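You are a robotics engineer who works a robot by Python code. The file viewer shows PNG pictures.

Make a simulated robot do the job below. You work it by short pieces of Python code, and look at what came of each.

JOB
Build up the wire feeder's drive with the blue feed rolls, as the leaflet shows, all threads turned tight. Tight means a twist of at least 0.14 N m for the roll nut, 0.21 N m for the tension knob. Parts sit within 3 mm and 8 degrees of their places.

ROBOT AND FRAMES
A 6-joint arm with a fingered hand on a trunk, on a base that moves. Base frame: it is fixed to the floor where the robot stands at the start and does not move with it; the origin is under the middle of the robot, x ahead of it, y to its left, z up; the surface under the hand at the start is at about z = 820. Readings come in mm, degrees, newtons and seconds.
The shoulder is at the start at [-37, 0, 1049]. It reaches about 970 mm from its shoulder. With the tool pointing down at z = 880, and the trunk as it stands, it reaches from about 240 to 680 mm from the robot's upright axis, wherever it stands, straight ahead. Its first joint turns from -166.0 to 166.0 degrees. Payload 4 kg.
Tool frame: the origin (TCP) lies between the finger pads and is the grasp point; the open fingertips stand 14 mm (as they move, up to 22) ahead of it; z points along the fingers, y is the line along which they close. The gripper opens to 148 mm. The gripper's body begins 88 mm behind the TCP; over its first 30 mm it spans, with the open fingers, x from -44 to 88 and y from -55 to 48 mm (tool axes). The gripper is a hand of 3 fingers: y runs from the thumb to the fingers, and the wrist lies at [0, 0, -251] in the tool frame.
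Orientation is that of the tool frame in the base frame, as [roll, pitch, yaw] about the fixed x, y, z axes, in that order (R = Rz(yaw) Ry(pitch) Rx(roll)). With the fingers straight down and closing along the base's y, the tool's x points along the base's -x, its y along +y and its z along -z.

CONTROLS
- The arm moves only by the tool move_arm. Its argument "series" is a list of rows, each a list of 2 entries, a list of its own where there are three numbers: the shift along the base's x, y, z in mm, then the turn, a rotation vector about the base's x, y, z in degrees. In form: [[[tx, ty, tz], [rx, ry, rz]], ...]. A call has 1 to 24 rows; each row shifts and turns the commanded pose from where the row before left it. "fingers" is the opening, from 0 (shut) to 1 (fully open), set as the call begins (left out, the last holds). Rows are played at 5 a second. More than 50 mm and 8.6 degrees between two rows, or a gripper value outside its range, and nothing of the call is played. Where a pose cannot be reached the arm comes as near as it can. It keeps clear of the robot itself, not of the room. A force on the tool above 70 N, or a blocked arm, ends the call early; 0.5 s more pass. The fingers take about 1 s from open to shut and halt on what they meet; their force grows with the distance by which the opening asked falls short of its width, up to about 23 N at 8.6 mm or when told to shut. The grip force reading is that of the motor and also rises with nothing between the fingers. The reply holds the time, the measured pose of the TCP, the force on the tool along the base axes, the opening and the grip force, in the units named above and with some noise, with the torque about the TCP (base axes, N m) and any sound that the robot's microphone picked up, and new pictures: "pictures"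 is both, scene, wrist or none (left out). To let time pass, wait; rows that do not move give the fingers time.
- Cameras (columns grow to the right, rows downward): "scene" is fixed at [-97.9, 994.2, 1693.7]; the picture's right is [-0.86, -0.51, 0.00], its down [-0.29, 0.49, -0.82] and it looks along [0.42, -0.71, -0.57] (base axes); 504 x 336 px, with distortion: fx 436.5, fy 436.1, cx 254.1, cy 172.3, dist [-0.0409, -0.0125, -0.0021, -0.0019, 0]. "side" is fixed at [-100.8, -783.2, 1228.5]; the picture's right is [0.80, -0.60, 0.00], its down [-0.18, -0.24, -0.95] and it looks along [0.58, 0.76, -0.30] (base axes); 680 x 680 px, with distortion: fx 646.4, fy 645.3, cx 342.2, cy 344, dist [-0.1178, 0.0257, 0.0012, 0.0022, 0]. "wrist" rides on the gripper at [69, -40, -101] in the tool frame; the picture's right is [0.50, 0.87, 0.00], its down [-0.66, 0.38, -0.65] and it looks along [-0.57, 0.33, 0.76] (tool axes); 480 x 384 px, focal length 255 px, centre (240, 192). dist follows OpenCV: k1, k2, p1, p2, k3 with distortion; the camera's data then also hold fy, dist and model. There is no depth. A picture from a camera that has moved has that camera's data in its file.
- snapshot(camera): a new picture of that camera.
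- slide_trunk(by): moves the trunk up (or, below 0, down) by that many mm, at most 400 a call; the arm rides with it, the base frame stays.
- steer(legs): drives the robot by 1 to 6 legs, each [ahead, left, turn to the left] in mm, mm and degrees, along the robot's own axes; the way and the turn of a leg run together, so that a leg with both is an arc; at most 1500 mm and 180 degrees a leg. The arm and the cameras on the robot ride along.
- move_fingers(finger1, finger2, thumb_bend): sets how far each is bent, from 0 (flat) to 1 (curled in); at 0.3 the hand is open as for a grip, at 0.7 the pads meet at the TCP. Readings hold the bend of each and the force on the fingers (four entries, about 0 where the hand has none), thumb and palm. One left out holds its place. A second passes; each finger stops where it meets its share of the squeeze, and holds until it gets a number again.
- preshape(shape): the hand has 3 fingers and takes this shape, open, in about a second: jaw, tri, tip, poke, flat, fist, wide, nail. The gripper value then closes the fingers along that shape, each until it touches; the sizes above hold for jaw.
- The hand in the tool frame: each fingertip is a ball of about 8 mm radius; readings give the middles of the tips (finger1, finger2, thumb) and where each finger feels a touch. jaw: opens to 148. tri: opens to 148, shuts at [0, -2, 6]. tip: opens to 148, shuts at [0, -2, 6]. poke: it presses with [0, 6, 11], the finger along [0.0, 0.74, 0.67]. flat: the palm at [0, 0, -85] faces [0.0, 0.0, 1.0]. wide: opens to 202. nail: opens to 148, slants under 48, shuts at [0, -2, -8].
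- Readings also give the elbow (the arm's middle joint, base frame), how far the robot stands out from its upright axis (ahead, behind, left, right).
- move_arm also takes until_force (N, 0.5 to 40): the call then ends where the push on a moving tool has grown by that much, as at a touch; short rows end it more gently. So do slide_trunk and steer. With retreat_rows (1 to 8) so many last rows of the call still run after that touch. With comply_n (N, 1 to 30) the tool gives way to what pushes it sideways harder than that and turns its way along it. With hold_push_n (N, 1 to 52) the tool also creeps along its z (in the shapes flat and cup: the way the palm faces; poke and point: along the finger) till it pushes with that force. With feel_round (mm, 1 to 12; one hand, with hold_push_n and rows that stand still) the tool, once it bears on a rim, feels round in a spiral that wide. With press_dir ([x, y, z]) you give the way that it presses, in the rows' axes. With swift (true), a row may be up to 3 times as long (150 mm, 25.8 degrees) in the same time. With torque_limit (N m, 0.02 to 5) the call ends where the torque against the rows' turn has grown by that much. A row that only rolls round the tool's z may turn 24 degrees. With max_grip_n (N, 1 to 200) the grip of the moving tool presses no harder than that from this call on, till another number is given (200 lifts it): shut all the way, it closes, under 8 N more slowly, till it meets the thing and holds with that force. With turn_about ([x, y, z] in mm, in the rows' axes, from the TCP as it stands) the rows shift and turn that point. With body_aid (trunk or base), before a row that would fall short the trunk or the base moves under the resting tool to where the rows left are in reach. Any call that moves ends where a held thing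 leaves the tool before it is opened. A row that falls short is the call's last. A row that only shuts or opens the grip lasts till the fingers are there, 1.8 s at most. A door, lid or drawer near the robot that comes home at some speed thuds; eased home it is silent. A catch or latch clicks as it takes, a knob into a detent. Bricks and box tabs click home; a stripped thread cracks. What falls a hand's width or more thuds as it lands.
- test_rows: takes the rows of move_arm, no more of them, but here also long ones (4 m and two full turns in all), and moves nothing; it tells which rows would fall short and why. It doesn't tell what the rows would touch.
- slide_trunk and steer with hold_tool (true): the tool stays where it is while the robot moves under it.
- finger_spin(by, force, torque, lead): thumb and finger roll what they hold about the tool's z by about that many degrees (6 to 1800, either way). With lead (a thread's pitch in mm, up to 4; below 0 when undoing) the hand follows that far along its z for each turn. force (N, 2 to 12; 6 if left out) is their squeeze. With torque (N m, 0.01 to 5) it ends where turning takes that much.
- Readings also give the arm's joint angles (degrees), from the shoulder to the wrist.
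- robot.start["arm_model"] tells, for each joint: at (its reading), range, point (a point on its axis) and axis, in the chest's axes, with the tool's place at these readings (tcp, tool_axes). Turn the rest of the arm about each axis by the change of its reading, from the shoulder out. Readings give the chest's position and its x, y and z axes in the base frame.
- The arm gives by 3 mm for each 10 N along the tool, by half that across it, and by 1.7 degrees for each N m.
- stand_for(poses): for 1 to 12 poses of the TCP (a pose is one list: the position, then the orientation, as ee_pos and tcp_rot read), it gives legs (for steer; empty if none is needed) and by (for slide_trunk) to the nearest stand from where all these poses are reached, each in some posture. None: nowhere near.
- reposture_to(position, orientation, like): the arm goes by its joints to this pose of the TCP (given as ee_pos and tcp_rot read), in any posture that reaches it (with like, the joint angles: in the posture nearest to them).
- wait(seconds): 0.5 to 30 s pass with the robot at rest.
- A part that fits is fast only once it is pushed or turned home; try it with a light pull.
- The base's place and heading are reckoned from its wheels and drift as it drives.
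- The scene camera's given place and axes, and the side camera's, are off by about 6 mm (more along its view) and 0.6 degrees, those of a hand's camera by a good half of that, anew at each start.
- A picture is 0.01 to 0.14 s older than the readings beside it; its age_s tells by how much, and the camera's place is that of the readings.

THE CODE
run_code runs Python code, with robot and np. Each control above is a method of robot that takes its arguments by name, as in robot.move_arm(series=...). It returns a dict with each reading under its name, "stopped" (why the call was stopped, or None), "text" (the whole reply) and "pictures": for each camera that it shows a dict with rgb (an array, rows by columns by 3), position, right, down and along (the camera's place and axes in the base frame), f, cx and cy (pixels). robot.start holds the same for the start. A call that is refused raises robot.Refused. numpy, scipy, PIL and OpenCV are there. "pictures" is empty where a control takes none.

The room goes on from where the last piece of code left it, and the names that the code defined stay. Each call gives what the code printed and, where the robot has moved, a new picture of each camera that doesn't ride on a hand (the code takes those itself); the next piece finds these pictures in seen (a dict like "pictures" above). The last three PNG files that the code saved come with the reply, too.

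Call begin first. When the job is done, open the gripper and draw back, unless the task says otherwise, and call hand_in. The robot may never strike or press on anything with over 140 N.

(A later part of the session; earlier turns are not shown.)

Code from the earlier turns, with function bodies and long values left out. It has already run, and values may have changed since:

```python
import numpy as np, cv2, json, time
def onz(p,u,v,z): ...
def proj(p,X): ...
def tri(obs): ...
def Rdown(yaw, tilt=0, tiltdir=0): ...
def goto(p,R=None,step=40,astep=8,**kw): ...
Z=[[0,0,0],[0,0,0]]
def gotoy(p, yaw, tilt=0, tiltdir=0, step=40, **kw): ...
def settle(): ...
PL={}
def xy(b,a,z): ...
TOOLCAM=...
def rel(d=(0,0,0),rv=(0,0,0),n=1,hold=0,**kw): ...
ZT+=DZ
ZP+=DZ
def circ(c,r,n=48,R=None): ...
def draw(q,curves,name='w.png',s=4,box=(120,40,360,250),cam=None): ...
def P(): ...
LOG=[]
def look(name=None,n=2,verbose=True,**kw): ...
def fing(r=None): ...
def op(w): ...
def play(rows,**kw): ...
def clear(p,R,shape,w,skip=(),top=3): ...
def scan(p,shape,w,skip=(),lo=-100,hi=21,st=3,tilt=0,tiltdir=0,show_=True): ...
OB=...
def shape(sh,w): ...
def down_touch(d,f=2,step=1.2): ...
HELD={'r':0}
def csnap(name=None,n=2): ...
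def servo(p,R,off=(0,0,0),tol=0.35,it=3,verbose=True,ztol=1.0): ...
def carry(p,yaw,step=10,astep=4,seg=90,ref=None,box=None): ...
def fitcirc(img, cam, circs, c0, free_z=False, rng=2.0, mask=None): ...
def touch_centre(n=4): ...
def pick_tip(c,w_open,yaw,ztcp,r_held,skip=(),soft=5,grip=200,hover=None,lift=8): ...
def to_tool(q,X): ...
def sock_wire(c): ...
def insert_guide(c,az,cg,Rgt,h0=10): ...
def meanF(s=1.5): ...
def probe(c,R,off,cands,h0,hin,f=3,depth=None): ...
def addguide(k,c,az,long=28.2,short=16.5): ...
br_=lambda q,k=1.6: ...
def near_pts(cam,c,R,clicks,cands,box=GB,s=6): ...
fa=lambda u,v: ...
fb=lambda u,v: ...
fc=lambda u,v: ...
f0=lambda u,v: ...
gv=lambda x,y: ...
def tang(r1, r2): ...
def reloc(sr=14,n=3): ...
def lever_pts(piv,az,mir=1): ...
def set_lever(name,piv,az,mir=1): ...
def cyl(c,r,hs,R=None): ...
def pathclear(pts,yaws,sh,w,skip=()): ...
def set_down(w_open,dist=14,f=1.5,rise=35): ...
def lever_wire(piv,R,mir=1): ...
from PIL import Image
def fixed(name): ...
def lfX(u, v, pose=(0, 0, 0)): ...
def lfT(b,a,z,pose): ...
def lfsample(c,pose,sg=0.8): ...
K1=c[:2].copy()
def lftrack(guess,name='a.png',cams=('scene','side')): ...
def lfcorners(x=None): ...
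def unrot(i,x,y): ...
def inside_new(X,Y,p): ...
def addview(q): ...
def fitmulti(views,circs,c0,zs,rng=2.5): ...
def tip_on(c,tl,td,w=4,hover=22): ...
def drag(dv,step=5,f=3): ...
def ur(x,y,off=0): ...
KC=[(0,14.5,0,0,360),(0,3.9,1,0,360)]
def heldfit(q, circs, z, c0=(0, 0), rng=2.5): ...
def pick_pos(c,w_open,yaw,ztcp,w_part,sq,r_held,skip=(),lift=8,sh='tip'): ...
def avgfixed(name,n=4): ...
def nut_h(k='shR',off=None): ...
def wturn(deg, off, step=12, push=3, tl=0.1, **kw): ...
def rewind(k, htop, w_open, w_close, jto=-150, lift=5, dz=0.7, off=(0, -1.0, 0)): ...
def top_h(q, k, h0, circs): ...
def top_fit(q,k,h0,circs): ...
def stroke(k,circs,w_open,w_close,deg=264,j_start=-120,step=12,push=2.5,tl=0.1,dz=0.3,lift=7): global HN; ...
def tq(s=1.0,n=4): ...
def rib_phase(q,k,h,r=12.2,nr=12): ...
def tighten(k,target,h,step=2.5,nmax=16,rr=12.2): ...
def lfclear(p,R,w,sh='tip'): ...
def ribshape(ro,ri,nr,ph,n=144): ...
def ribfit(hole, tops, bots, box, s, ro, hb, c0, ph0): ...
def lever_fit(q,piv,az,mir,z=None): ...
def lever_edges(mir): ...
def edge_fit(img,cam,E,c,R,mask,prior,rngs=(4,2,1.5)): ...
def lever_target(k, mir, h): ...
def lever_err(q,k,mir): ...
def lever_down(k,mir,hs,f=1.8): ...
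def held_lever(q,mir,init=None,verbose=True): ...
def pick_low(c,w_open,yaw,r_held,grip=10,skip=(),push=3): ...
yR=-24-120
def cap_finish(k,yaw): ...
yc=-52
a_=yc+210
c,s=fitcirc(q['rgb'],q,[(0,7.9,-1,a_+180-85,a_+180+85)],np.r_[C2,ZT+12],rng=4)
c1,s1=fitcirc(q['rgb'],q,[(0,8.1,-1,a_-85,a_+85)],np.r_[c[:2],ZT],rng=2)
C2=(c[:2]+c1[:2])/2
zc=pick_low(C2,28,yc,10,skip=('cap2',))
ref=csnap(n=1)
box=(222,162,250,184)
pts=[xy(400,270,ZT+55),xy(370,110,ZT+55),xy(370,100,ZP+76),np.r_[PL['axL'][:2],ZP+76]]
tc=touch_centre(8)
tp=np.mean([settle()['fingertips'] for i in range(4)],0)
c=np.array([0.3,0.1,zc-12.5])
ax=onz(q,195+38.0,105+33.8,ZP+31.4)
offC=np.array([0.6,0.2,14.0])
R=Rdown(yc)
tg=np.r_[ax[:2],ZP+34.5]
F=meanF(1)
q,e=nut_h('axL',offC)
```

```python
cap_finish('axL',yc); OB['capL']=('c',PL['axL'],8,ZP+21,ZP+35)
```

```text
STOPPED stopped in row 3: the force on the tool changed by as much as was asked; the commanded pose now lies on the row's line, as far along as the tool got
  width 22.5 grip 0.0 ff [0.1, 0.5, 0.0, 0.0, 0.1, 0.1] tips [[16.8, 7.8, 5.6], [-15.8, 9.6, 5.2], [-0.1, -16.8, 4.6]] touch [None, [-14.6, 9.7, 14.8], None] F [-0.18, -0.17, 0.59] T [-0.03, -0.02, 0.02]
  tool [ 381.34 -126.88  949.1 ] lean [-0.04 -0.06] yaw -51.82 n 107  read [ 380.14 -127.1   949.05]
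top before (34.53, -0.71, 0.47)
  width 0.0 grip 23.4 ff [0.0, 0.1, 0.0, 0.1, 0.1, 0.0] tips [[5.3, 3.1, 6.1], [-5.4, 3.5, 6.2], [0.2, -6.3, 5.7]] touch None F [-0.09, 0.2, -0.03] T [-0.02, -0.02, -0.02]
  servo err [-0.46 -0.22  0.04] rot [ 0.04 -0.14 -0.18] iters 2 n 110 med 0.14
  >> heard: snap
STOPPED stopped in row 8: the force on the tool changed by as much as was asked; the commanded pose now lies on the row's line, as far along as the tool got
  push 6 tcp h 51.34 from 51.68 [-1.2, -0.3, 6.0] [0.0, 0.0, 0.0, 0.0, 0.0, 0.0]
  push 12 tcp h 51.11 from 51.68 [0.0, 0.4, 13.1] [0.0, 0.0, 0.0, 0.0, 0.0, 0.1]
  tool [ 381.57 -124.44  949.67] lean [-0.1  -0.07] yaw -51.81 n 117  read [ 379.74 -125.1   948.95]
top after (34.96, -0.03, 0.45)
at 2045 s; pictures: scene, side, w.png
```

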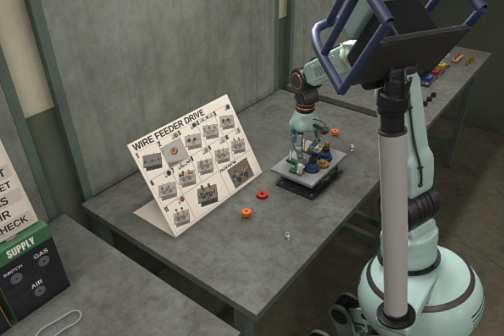

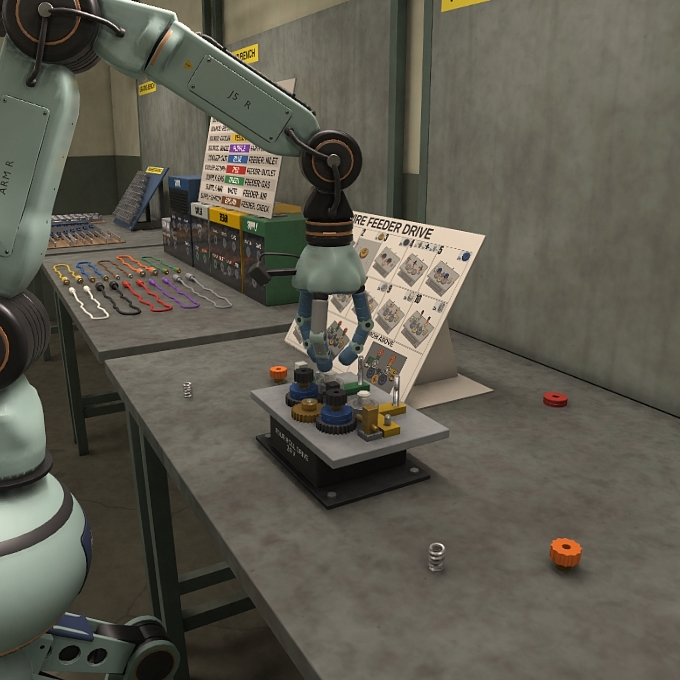

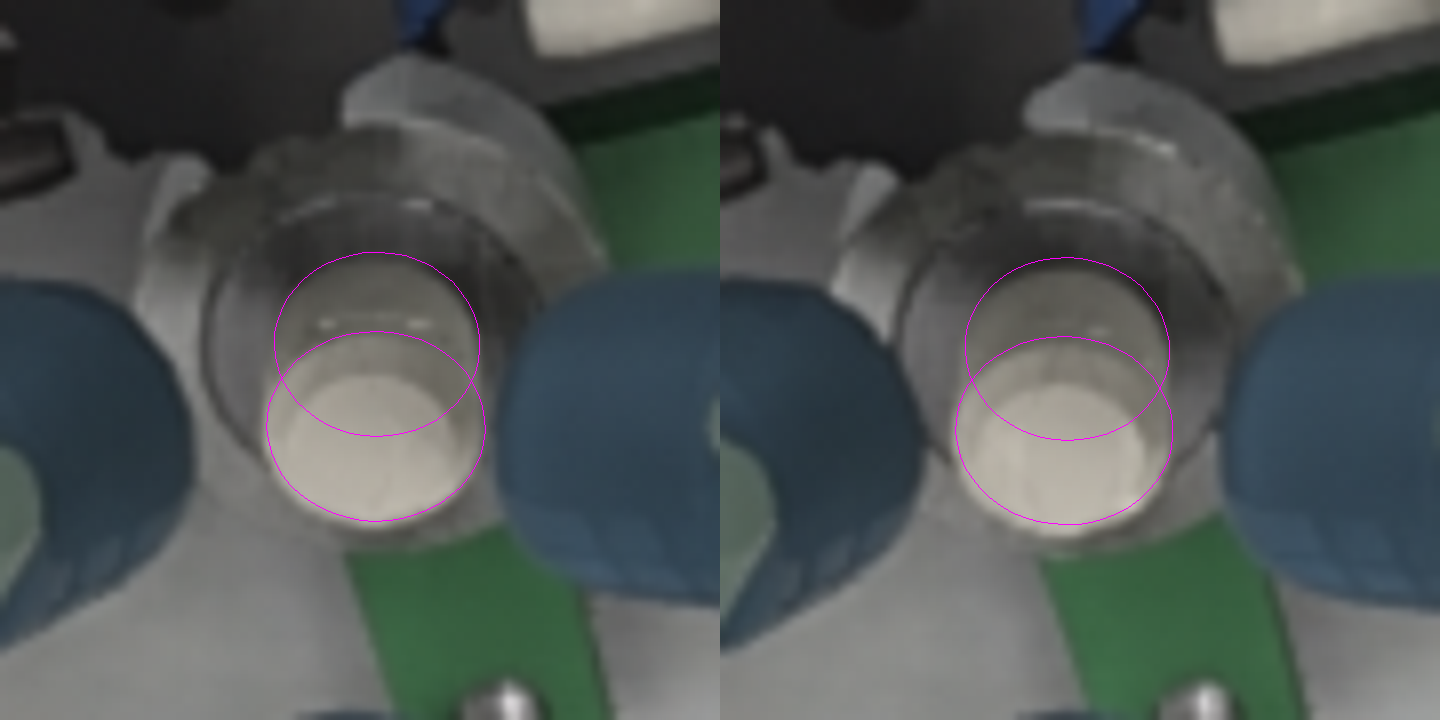

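```python
for k in ('postL','postR'):
    for h in (34,40): print(k,h,end=' '); scan(np.r_[PL[k][:2],ZP+h],'tip',24,skip=('plate','post'),lo=-120,hi=0)
S1=np.array([295.5,150.]); gotoy(np.r_[P()[:2],ZP+95],yc); gotoy(xy(330,120,ZP+90),-60); shape('tip',40); gotoy(np.r_[S1,ZT+66],-95,step=20); settle(); va=look(n=4)
gotoy(np.r_[S1,ZT+66],-20); settle(); vb=look(n=4)
im=Image.new('RGB',(1440,720))
for i,v in enumerate((va,vb)):
    uu=proj(v,[np.r_[S1,ZT+12]])[0].round().astype(int); print(uu); im.paste(draw(v,cyl(np.r_[S1,ZT],7.8,[0,24.5]),None,15,(uu[0]-24,uu[1]-24,uu[0]+24,uu[1]+24)),(720*i,0))
im.save('w.png')
```

```text
postL 34 best yaw -39 [(10.8, 'gls'), (14.5, 'bearL')] | all [(-120, 4.2), (-111, 2.4), (-102, 0.8), (-93, 0.8), (-84, 2.6), (-75, 4.3), (-66, 6.3), (-57, 8.8), (-48, 10.2), (-39, 10.8), (-30, 10.3), (-21, 9.4), (-12, 6.8), (-3, 4.7)]
postL 40 best yaw -39 [(16.5, 'gls'), (16.8, 'bearL')] | all [(-120, 8.2), (-111, 6.3), (-102, 5.0), (-93, 5.1), (-84, 6.4), (-75, 8.3), (-66, 9.8), (-57, 11.8), (-48, 14.2), (-39, 16.5), (-30, 14.8), (-21, 12.4), (-12, 10.3), (-3, 8.6)]
postR 34 best yaw -36 [(10.8, 'yls'), (14.6, 'bearR')] | all [(-120, 4.4), (-111, 2.5), (-102, 0.9), (-93, 0.9), (-84, 2.6), (-75, 4.3), (-66, 6.2), (-57, 8.6), (-48, 10.1), (-39, 10.7), (-30, 10.4), (-21, 9.8), (-12, 7.2), (-3, 5.0)]
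postR 40 best yaw -36 [(16.5, 'yls'), (16.9, 'bearR')] | all [(-120, 8.4), (-111, 6.4), (-102, 5.1), (-93, 5.1), (-84, 6.5), (-75, 8.2), (-66, 9.7), (-57, 11.7), (-48, 14.1), (-39, 16.4), (-30, 15.2), (-21, 12.7), (-12, 10.5), (-3, 8.8)]
  tool [297.01 150.37 886.05] lean [-0.08 -0.21] yaw -95.08 n 298  read [295.95 150.31 886.75]
  tool [294.55 150.16 886.49] lean [-0.06 -0.09] yaw -20.39 n 385  read [293.05 149.82 887.15]
[233 126]
[235 128]
at 2055 s; pictures: scene, side, w.png
```

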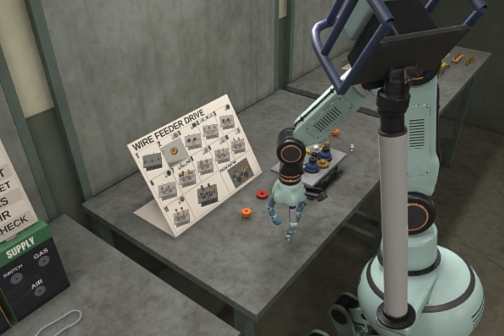

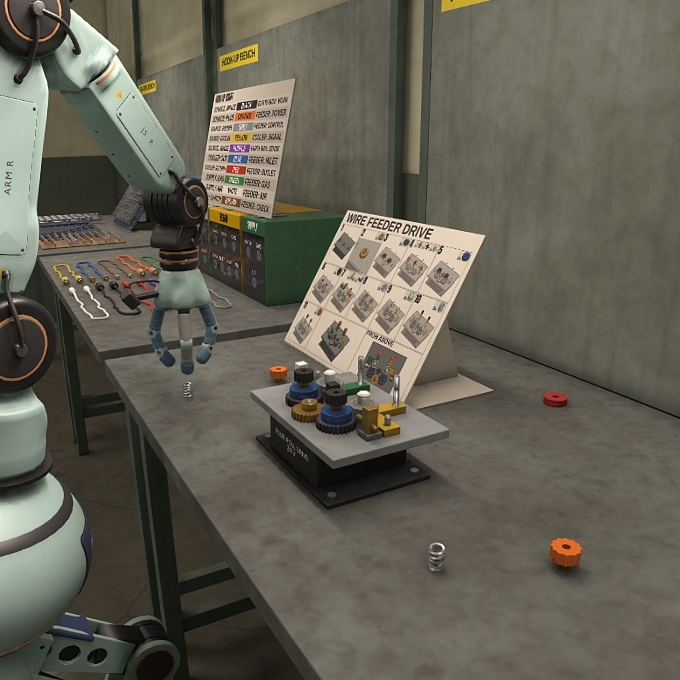

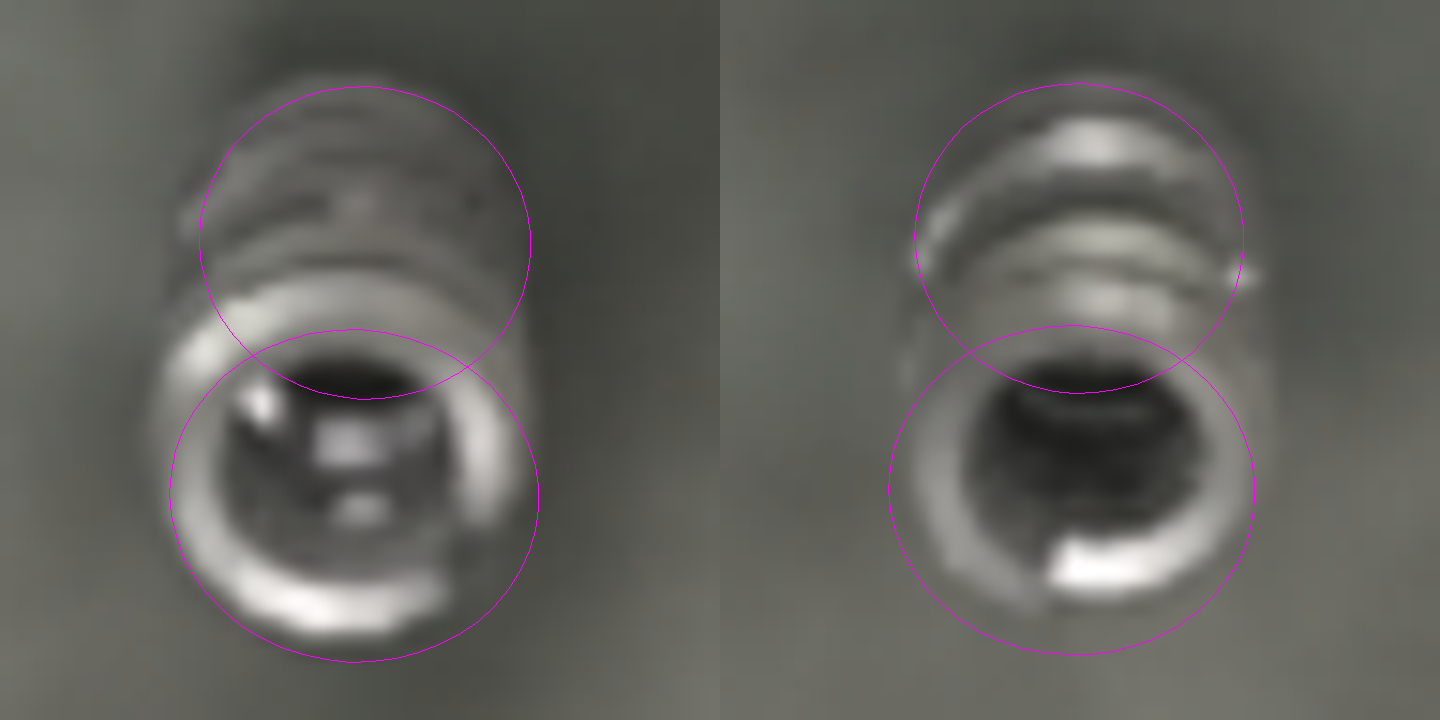

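```python
X,e=tri([(va,209+341/15,102+463/15),(vb,211+369/15,104+452/15)]); print(X-[0,0,ZT],e); S1=X[:2]
q0,q1=pick_tip(S1,28,-38,ZT+19.5,9,skip=('spring1',),soft=5,grip=9,hover=ZT+46,lift=8); OB.pop('spring1')
ref=csnap(n=1); box=(215,160,255,200)
pts=[xy(330,110,ZT+50),xy(360,100,ZP+84),np.r_[PL['postL'][:2],ZP+84]]
print(pathclear([P()]+pts,[-38]*4,'tip',14))
for p in pts: carry(p,-38,ref=ref,box=box)
fing(); q=look(n=5); tc=touch_centre(8); tp=np.mean([settle()['fingertips'] for i in range(4)],0); print(tc,tp[:,:2].mean(0))
c=np.array([0.0,0.0,-4.0])
im=draw(q,[circ(c,7.8),circ(c+[0,0,23.5],7.8),circ(to_tool(q,PL['postL']),3.0)],'w.png',10,(195,110,285,200),cam=TOOLCAM)
```

```text
[294.54 150.48  22.48] [0.13, 0.13]
clear [(89.3, 'knob2'), (146.8, 'plate'), (157.8, 'red1')]
  servo err [0.   0.3  0.02] rot [ 0.06 -0.05 -0.16] iters 1 n 323 med 0.26
  servo err [ 0.08  0.57 -0.19] rot [ 0.06  0.02 -0.17] iters 2 n 186 med 0.35
  width 12.4 grip 4.9 ff [4.4, 4.1, 0.0, 0.0, 3.8, 0.0] tips [[12.5, 7.8, 5.8], [-10.5, 6.3, 5.3], [0.2, -14.8, 5.7]] touch [[8.3, 3.7, 5.4], [-6.4, 4.1, 6.1], [0.9, -7.7, 6.1]] F [-0.12, -0.02, 0.15] T [-0.01, 0.0, -0.01]
  width 12.8 grip 9.2 ff [8.4, 7.4, 0.1, 0.0, 7.7, 0.0] tips [[12.3, 7.1, 5.1], [-10.7, 6.4, 5.7], [-0.2, -13.9, 4.4]] touch [[8.1, 4.9, 5.4], [-5.9, 5.2, 6.7], [1.0, -8.2, 6.0]] F [-0.12, 0.05, -0.11] T [-0.04, -0.03, 0.04]
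  tool [294.54 150.07 840.23] lean [-0.02 -0.09] yaw -37.85 n 162  read [292.35 149.92 840.25]
  width 12.8 grip 9.5 ff [8.5, 7.3, 0.0, 0.1, 7.6, 0.0] tips [[12.3, 7.1, 5.1], [-10.7, 6.4, 5.7], [-0.2, -13.9, 4.4]] touch [[7.3, 3.8, 4.3], [-6.0, 4.7, 6.1], [0.9, -7.5, 5.9]] F [-0.02, -0.37, -0.3] T [0.0, -0.03, -0.01]
(21.7, 'postL')
   at [316. 109. 859.] w 12.8 ff 8.8 7.6 7.6  held shift px [0.12 0.11] rot 0.0 cc 0.974
   at [342.  68. 870.] w 12.8 ff 8.8 7.5 7.6  held shift px [0.15 0.14] rot -0.1 cc 0.945
   at [355.  62. 923.] w 12.8 ff 8.9 7.5 7.6  held shift px [0.17 0.14] rot -0.3 cc 0.931
   at [369.  55. 975.] w 12.8 ff 7.1 5.2 5.6  held shift px [-0.72  1.77] rot -1.3 cc 0.852
   at [389.  -9. 975.] w 13.1 ff 7.2 5.1 5.6  held shift px [-0.86  1.44] rot -0.9 cc 0.834
   at [410. -69. 975.] w 13.5 ff 6.7 5.3 5.6  held shift px [-0.4  0.1] rot -2.6 cc 0.793
   at [ 429. -132.  974.] w 14.0 ff 6.5 5.0 5.5  held shift px [-0.49  0.79] rot -0.2 cc 0.859
  width 14.0 grip 6.6 ff [6.5, 5.0, 0.1, 0.0, 5.5, 0.0] tips [[13.1, 6.6, 4.6], [-10.8, 6.1, 6.7], [0.6, -13.6, 4.9]] touch [[8.1, 3.6, 4.4], [-6.2, 4.7, 5.9], [0.8, -8.3, 4.8]] F [0.1, -0.4, -0.8] T [0.01, 0.0, 0.0]
  tool [ 430.35 -131.27  974.16] lean [-0.32 -0.36] yaw -37.73 n 198  read [ 429.33 -132.13  973.95]
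(array([ 0.62, -0.02]), 8.161448008596937, array([4.92, 6.08, 4.85])) [0.69 0.26]
at 2086 s; pictures: scene, side, w.png
```

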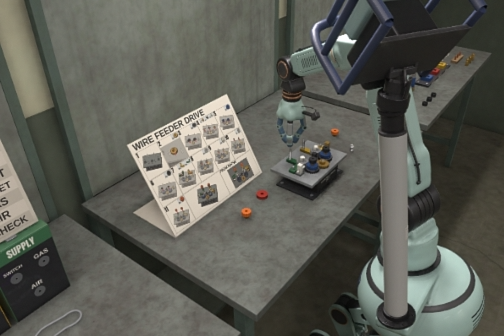

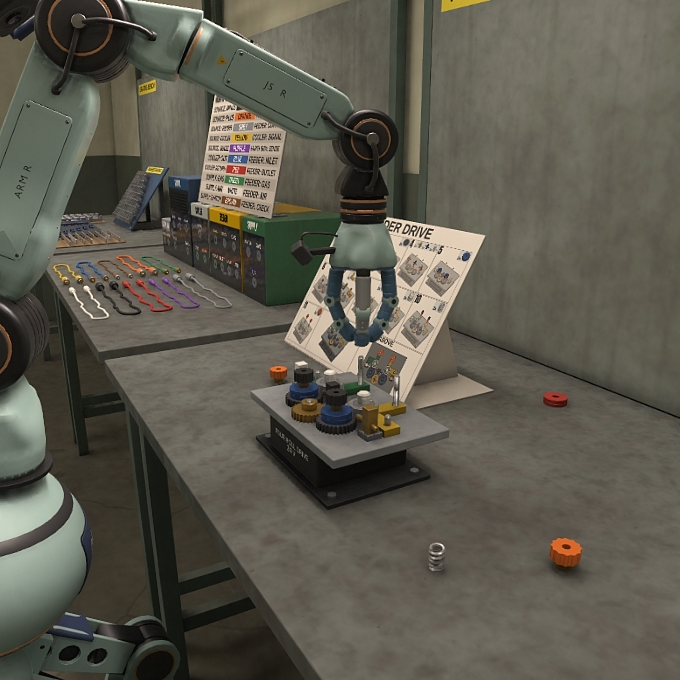

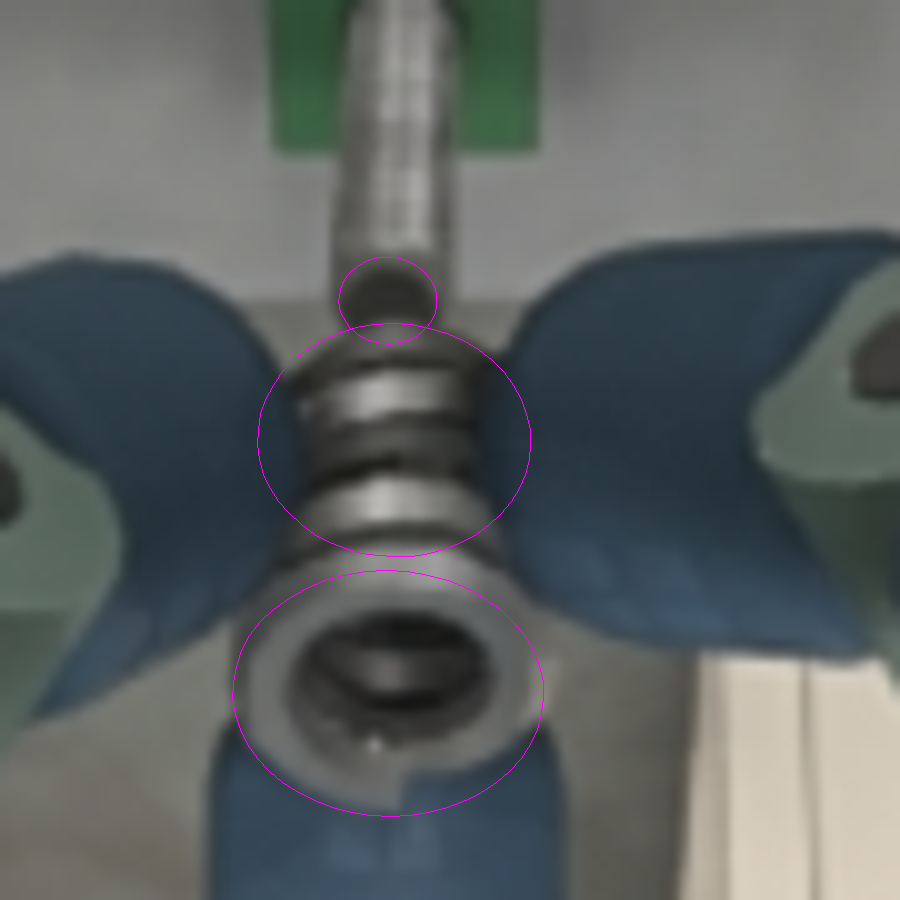

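```python
def spring_on(k,yaw,off):
    R=Rdown(yaw); tg=np.r_[PL[k][:2],ZP+53]
    goto(tg-R.apply(off),R,step=5); servo(tg,R,off=off,tol=0.35,it=3)
    r=down_touch(13,1.8,step=0.9); settle(); q,e=nut_h(k,off); fing()
    if r['stopped']: return q,e
    servo(np.r_[PL[k][:2],ZP+39],R,off=off,tol=0.4,it=2,ztol=2)
    r=down_touch(31,1.8,step=1.3); settle(); q,e=nut_h(k,off); fing()
    if e[2]<14:
        play([Z]*6,fingers=op(27),max_grip_n=200); fing(); HELD['r']=0
        rel((0,0,42),n=12,until_force=3); play([Z]*3,fingers=op(50)); q=look(n=3)
    return q,e
q,e=spring_on('postL',-38,np.array([0.4,0,19.7]))
draw(q,cyl(np.r_[PL['postL'][:2],ZP],7.8,[9.8,33.3]),'w.png',8,(185,85,295,195))
```

```text
servo err [-0.27  0.45  0.34] rot [0.17 0.11 0.25] iters 3 n 185 med 0.18
  bottom a,b,h [ 0.83  0.15 40.14] n 156
  width 12.4 grip 6.2 ff [6.1, 4.8, 0.0, 0.0, 4.9, 0.0] tips [[12.5, 7.4, 6.3], [-11.1, 7.4, 5.4], [0.0, -14.0, 6.2]] touch [[7.8, 4.5, 6.0], [-6.7, 4.7, 5.4], [0.9, -8.1, 6.0]] F [-0.31, 0.0, -0.15] T [0.03, 0.01, -0.03]
  servo err [-0.15 -0.49 -0.11] rot [0.18 0.11 0.24] iters 2 n 155 med 0.17
  bottom a,b,h [-0.48  0.06  9.2 ] n 93
  width 13.9 grip 5.8 ff [6.9, 5.0, 0.1, 0.0, 5.6, 0.0] tips [[12.9, 7.5, 5.1], [-11.6, 7.1, 6.6], [-0.3, -14.4, 5.0]] touch [[8.0, 3.6, 4.9], [-5.9, 5.0, 5.8], [0.6, -7.8, 5.2]] F [-0.12, 0.1, -0.05] T [0.0, -0.01, -0.01]
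  width 27.7 grip 0.0 ff [0.0, 0.0, 0.0, 0.1, 0.0, 0.0] tips [[18.6, 11.5, 5.8], [-18.8, 11.4, 5.7], [-0.4, -20.7, 6.2]] touch None F [0.22, -0.24, 0.23] T [-0.01, 0.0, 0.0]
  tool [ 429.84 -131.57  960.21] lean [ 0.1 -0.1] yaw -38.25 n 205  read [ 429.13 -132.63  959.95]
at 2105 s; pictures: scene, side, w.png
```

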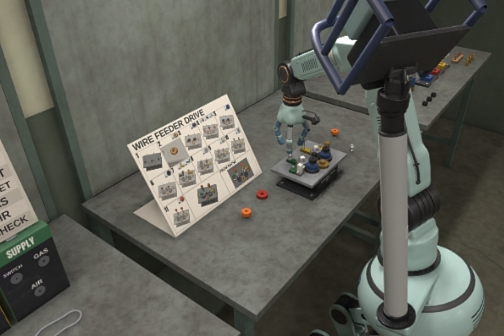

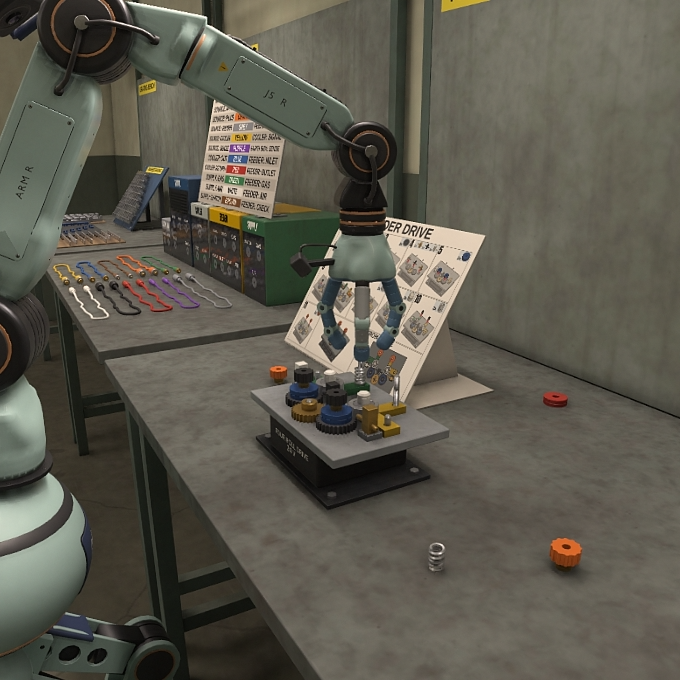

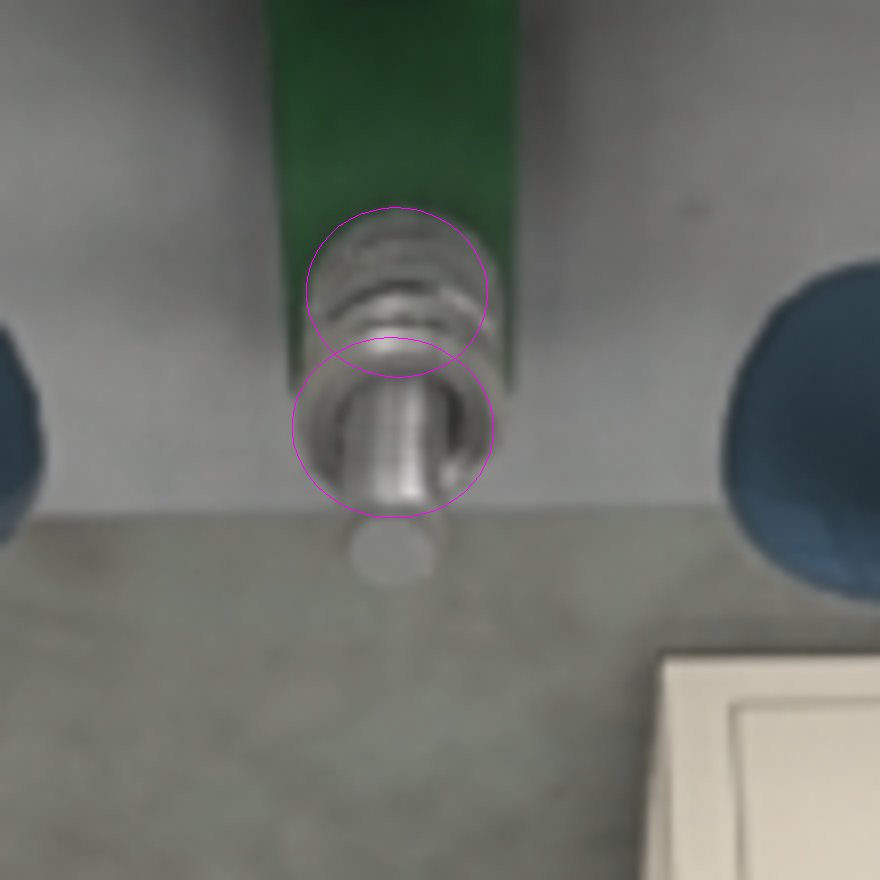

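```python
OB['sprL']=('c',PL['postL'],8,ZP+9.8,ZP+34)
S2=np.array([301.9,-410.5]); gotoy(np.r_[P()[:2],ZP+95],-38); gotoy(np.r_[S2,ZP+85],-70); shape('tip',40); gotoy(np.r_[S2,ZT+66],-110,step=20); settle(); va=look(n=4)
gotoy(np.r_[S2,ZT+66],-40); settle(); vb=look(n=4)
im=Image.new('RGB',(1440,720)); UU=[]
for i,v in enumerate((va,vb)):
    uu=proj(v,[np.r_[S2,ZT+12]])[0].round().astype(int); UU.append(uu-24); im.paste(draw(v,cyl(np.r_[S2,ZT],7.8,[0,22.5]),None,15,(uu[0]-24,uu[1]-24,uu[0]+24,uu[1]+24)),(720*i,0))
im.save('w.png')
```

```text
tool [ 303.01 -409.44  888.12] lean [0.19 0.04] yaw -109.48 n 322  read [ 302.42 -409.6   888.25]
  tool [ 301.53 -410.36  886.3 ] lean [-0.01 -0.  ] yaw -40.13 n 436  read [ 300.62 -410.4   886.75]
at 2115 s; pictures: scene, side, w.png
```

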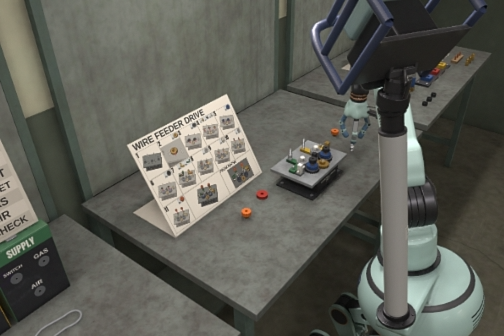

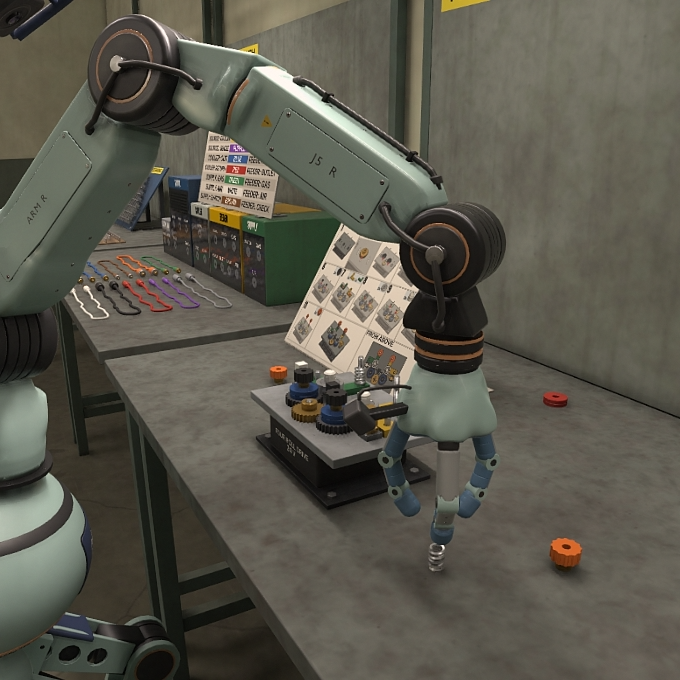

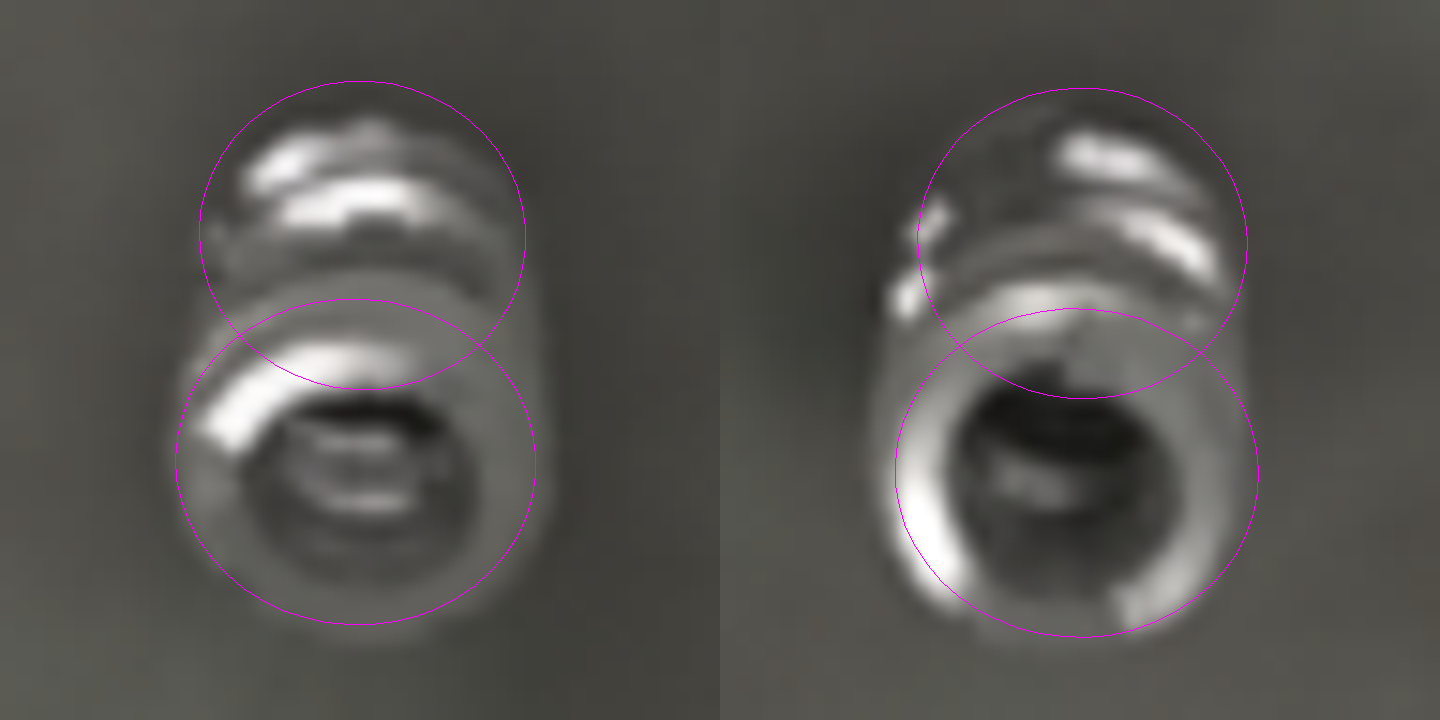

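```python
X,e=tri([(va,UU[0][0]+362/15,UU[0][1]+488/15),(vb,UU[1][0]+345/15,UU[1][1]+483/15)]); print(X-[0,0,ZT],e); S2=X[:2]
q0,q1=pick_tip(S2,28,-37,ZT+19.5,9,skip=('spring2',),soft=5,grip=10,hover=ZT+46,lift=8); OB.pop('spring2')
ref=csnap(n=1); box=(215,160,255,200)
pts=[np.r_[P()[:2],ZP+84],np.r_[PL['postR'][:2],ZP+84]]
print(pathclear([P()]+pts,[-37]*3,'tip',14))
for p in pts: carry(p,-37,ref=ref,box=box)
fing(); q=look(n=5); tc=touch_centre(6); print(tc)
c=np.array([0.0,0.0,-4.0])
im=draw(q,[circ(c,7.8),circ(c+[0,0,23.5],7.8),circ(to_tool(q,PL['postR']),3.0)],'w.png',10,(195,110,285,200),cam=TOOLCAM)
```

```text
[ 302.18 -411.2    22.6 ] [0.22, 0.22]
clear [(70.3, 'knob1'), (77.8, 'plate'), (102.1, 'tubeR')]
  servo err [-0.01 -0.15 -0.24] rot [-0.01  0.01 -0.03] iters 1 n 285 med 0.35
  servo err [0.08 0.19 0.5 ] rot [-0.   -0.04 -0.03] iters 0 n 141 med 0.5
  width 13.5 grip 5.1 ff [4.1, 4.6, 0.1, 0.0, 5.1, 0.1] tips [[13.1, 7.1, 6.4], [-10.5, 7.2, 5.5], [-0.5, -13.9, 6.4]] touch [[9.4, 2.5, 6.1], [-7.2, 3.2, 5.9], [-0.9, -7.8, 6.7]] F [0.05, -0.09, 0.13] T [0.02, -0.01, -0.03]
  width 13.1 grip 10.1 ff [7.8, 8.2, 0.0, 0.1, 9.3, 0.1] tips [[11.8, 7.1, 5.2], [-10.8, 6.8, 4.8], [-0.5, -13.9, 6.4]] touch [[8.1, 2.4, 4.8], [-7.9, 3.2, 6.2], [-0.5, -8.9, 6.7]] F [0.03, 0.26, 0.05] T [0.0, -0.04, -0.01]
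  tool [ 301.99 -411.43  839.51] lean [-0.   -0.01] yaw -36.97 n 146  read [ 301.11 -411.3   838.65]
  width 13.0 grip 10.6 ff [7.6, 8.4, 0.0, 0.1, 9.7, 0.1] tips [[11.8, 7.1, 5.2], [-11.5, 6.2, 5.7], [-0.5, -13.9, 6.4]] touch [[8.4, 3.1, 4.7], [-7.2, 2.3, 5.4], [0.4, -9.5, 5.7]] F [0.2, 0.08, -0.25] T [0.02, -0.04, 0.03]
(21.7, 'postR')
   at [ 302. -412.  911.] w 13.1 ff 8.0 8.1 10.5  held shift px [ 0.11 -0.22] rot -0.9 cc 0.967
   at [ 302. -411.  975.] w 12.7 ff 7.9 7.9 10.5  held shift px [-0.03 -0.05] rot -0.1 cc 0.958
   at [ 340. -347.  974.] w 13.1 ff 8.7 8.5 11.9  held shift px [ 0.25 -0.07] rot -1.0 cc 0.927
   at [ 379. -282.  974.] w 13.1 ff 8.6 8.5 11.9  held shift px [ 0.28 -0.05] rot -0.7 cc 0.91
   at [ 420. -217.  975.] w 13.1 ff 8.3 8.7 11.8  held shift px [ 0.39 -0.07] rot -1.1 cc 0.892
  width 13.1 grip 9.3 ff [8.3, 8.7, 0.0, 0.1, 11.8, 0.1] tips [[12.0, 6.8, 5.3], [-11.6, 5.8, 6.3], [-0.5, -13.9, 6.4]] touch [[8.5, 1.3, 4.4], [-7.3, 2.1, 5.9], [0.3, -9.3, 5.6]] F [-0.3, 0.0, -1.5] T [-0.01, 0.02, -0.03]
  tool [ 421.53 -216.55  974.65] lean [ 0.19 -0.1 ] yaw -36.98 n 228  read [ 421.11 -216.21  974.35]
(array([ 0.71, -0.18]), 8.645729070937099, array([4.82, 6.22, 5.05]))
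at 2140 s; pictures: scene, side, w.png
```

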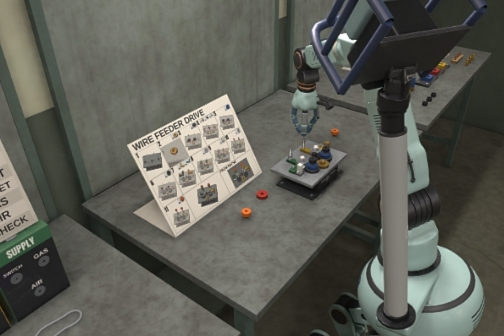

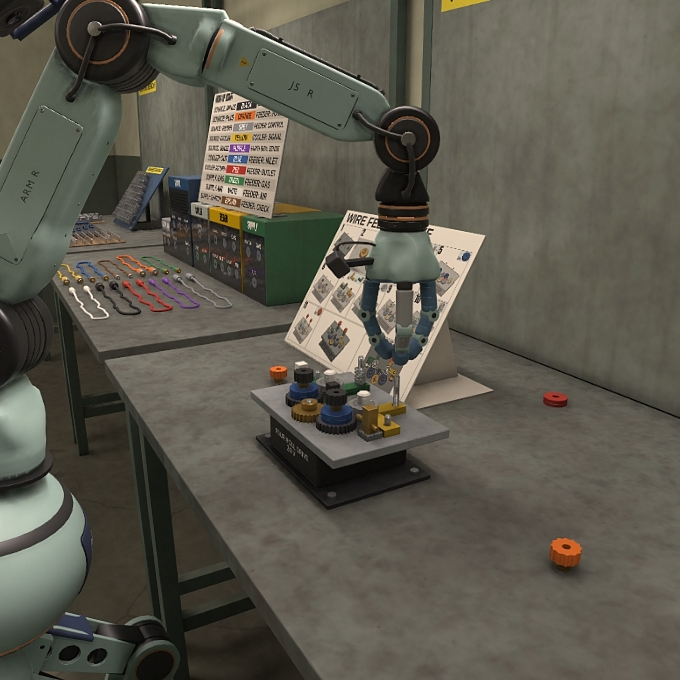

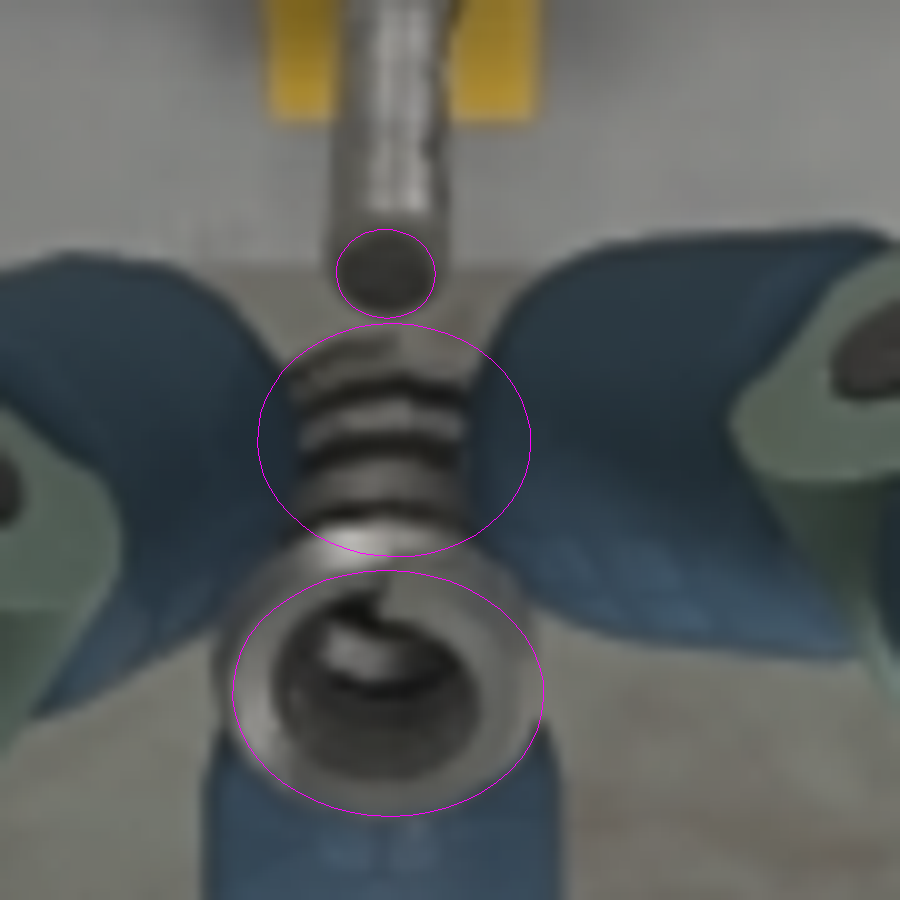

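```python
q,e=spring_on('postR',-37,np.array([0.0,-0.6,19.2])); OB['sprR']=('c',PL['postR'],8,ZP+9.8,ZP+34)
im=Image.new('RGB',(1500,770)); im.paste(draw(q,cyl(np.r_[PL['postR'][:2],ZP],7.8,[9.8,33.3]),None,7,(185,85,295,195)),(0,0))
if e[2]<14:
    gotoy(np.r_[P()[:2],ZP+95],-37); gotoy(np.r_[K1[:2],ZP+60],-45); shape('tip',50); gotoy(np.r_[K1[:2],ZT+64],-45,step=20); settle(); q=look(n=3)
    K1,s=fitcirc(q['rgb'],q,KC,np.r_[K1[:2],ZT+24],mask=q['mask']); print(K1,s)
    sdp=avgfixed('side'); u=proj(sdp,[K1-[0,0,12]])[0].round().astype(int); im.paste(draw(sdp,cyl(K1-[0,0,24],15,[10.5,24])+cyl(K1-[0,0,24],8,[0]),None,14,(u[0]-26,u[1]-27,u[0]+26,u[1]+27)),(770,0))
im.save('w.png')
for k in ('postL','postR'): print('sweep',k,min(clear(np.r_[PL[k][:2],ZP+57],Rdown(yy),'tip',48,('post','spr'),1)[0] for yy in range(-180,180,10)),min(lfclear(np.r_[PL[k][:2],ZP+57],Rdown(yy),48) for yy in range(-180,180,10)))
```

```text
servo err [ 0.22 -0.3  -0.02] rot [ 0.27 -0.21 -0.04] iters 3 n 214 med 0.13
  bottom a,b,h [ 0.09 -0.14 39.72] n 184
  width 13.0 grip 10.4 ff [7.8, 9.5, 0.1, 0.1, 11.5, 0.0] tips [[12.5, 7.5, 5.8], [-11.8, 6.5, 5.1], [-0.2, -14.1, 4.7]] touch [[8.3, 3.0, 5.4], [-7.2, 4.3, 5.2], [0.5, -9.0, 4.7]] F [0.04, -0.06, -0.42] T [0.0, -0.01, 0.05]
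  servo err [ 0.15  0.08 -0.71] rot [ 0.23 -0.14 -0.05] iters 0 n 182 med 0.13
  bottom a,b,h [-0.15  0.11  8.69] n 115
  width 13.0 grip 10.2 ff [8.3, 8.2, 0.0, 0.1, 10.9, 0.0] tips [[11.3, 6.8, 4.6], [-11.6, 5.7, 5.8], [-0.2, -14.1, 4.7]] touch [[8.0, 3.0, 5.7], [-6.8, 3.2, 5.6], [0.6, -7.8, 5.1]] F [0.32, 0.11, 0.27] T [-0.01, 0.0, -0.01]
  width 27.0 grip 0.0 ff [0.0, 0.1, 0.0, 0.0, 0.0, 0.1] tips [[18.9, 9.5, 5.7], [-18.4, 9.9, 6.1], [0.4, -20.6, 5.9]] touch None F [0.01, 0.16, 0.42] T [-0.02, 0.01, -0.04]
  tool [ 419.26 -216.2   961.06] lean [-0.22 -0.26] yaw -36.95 n 206  read [ 418.31 -216.7   960.85]
  tool [ 404.11 -490.32  883.87] lean [0.03 0.3 ] yaw -45.11 n 463  read [ 403.11 -490.06  883.65]
[ 403.11 -490.19  844.47] 1.4153464
sweep postL (9.3, 'capL') 104.6
sweep postR (9.4, 'capR') 136.8
at 2164 s; pictures: scene, side, w.png
```

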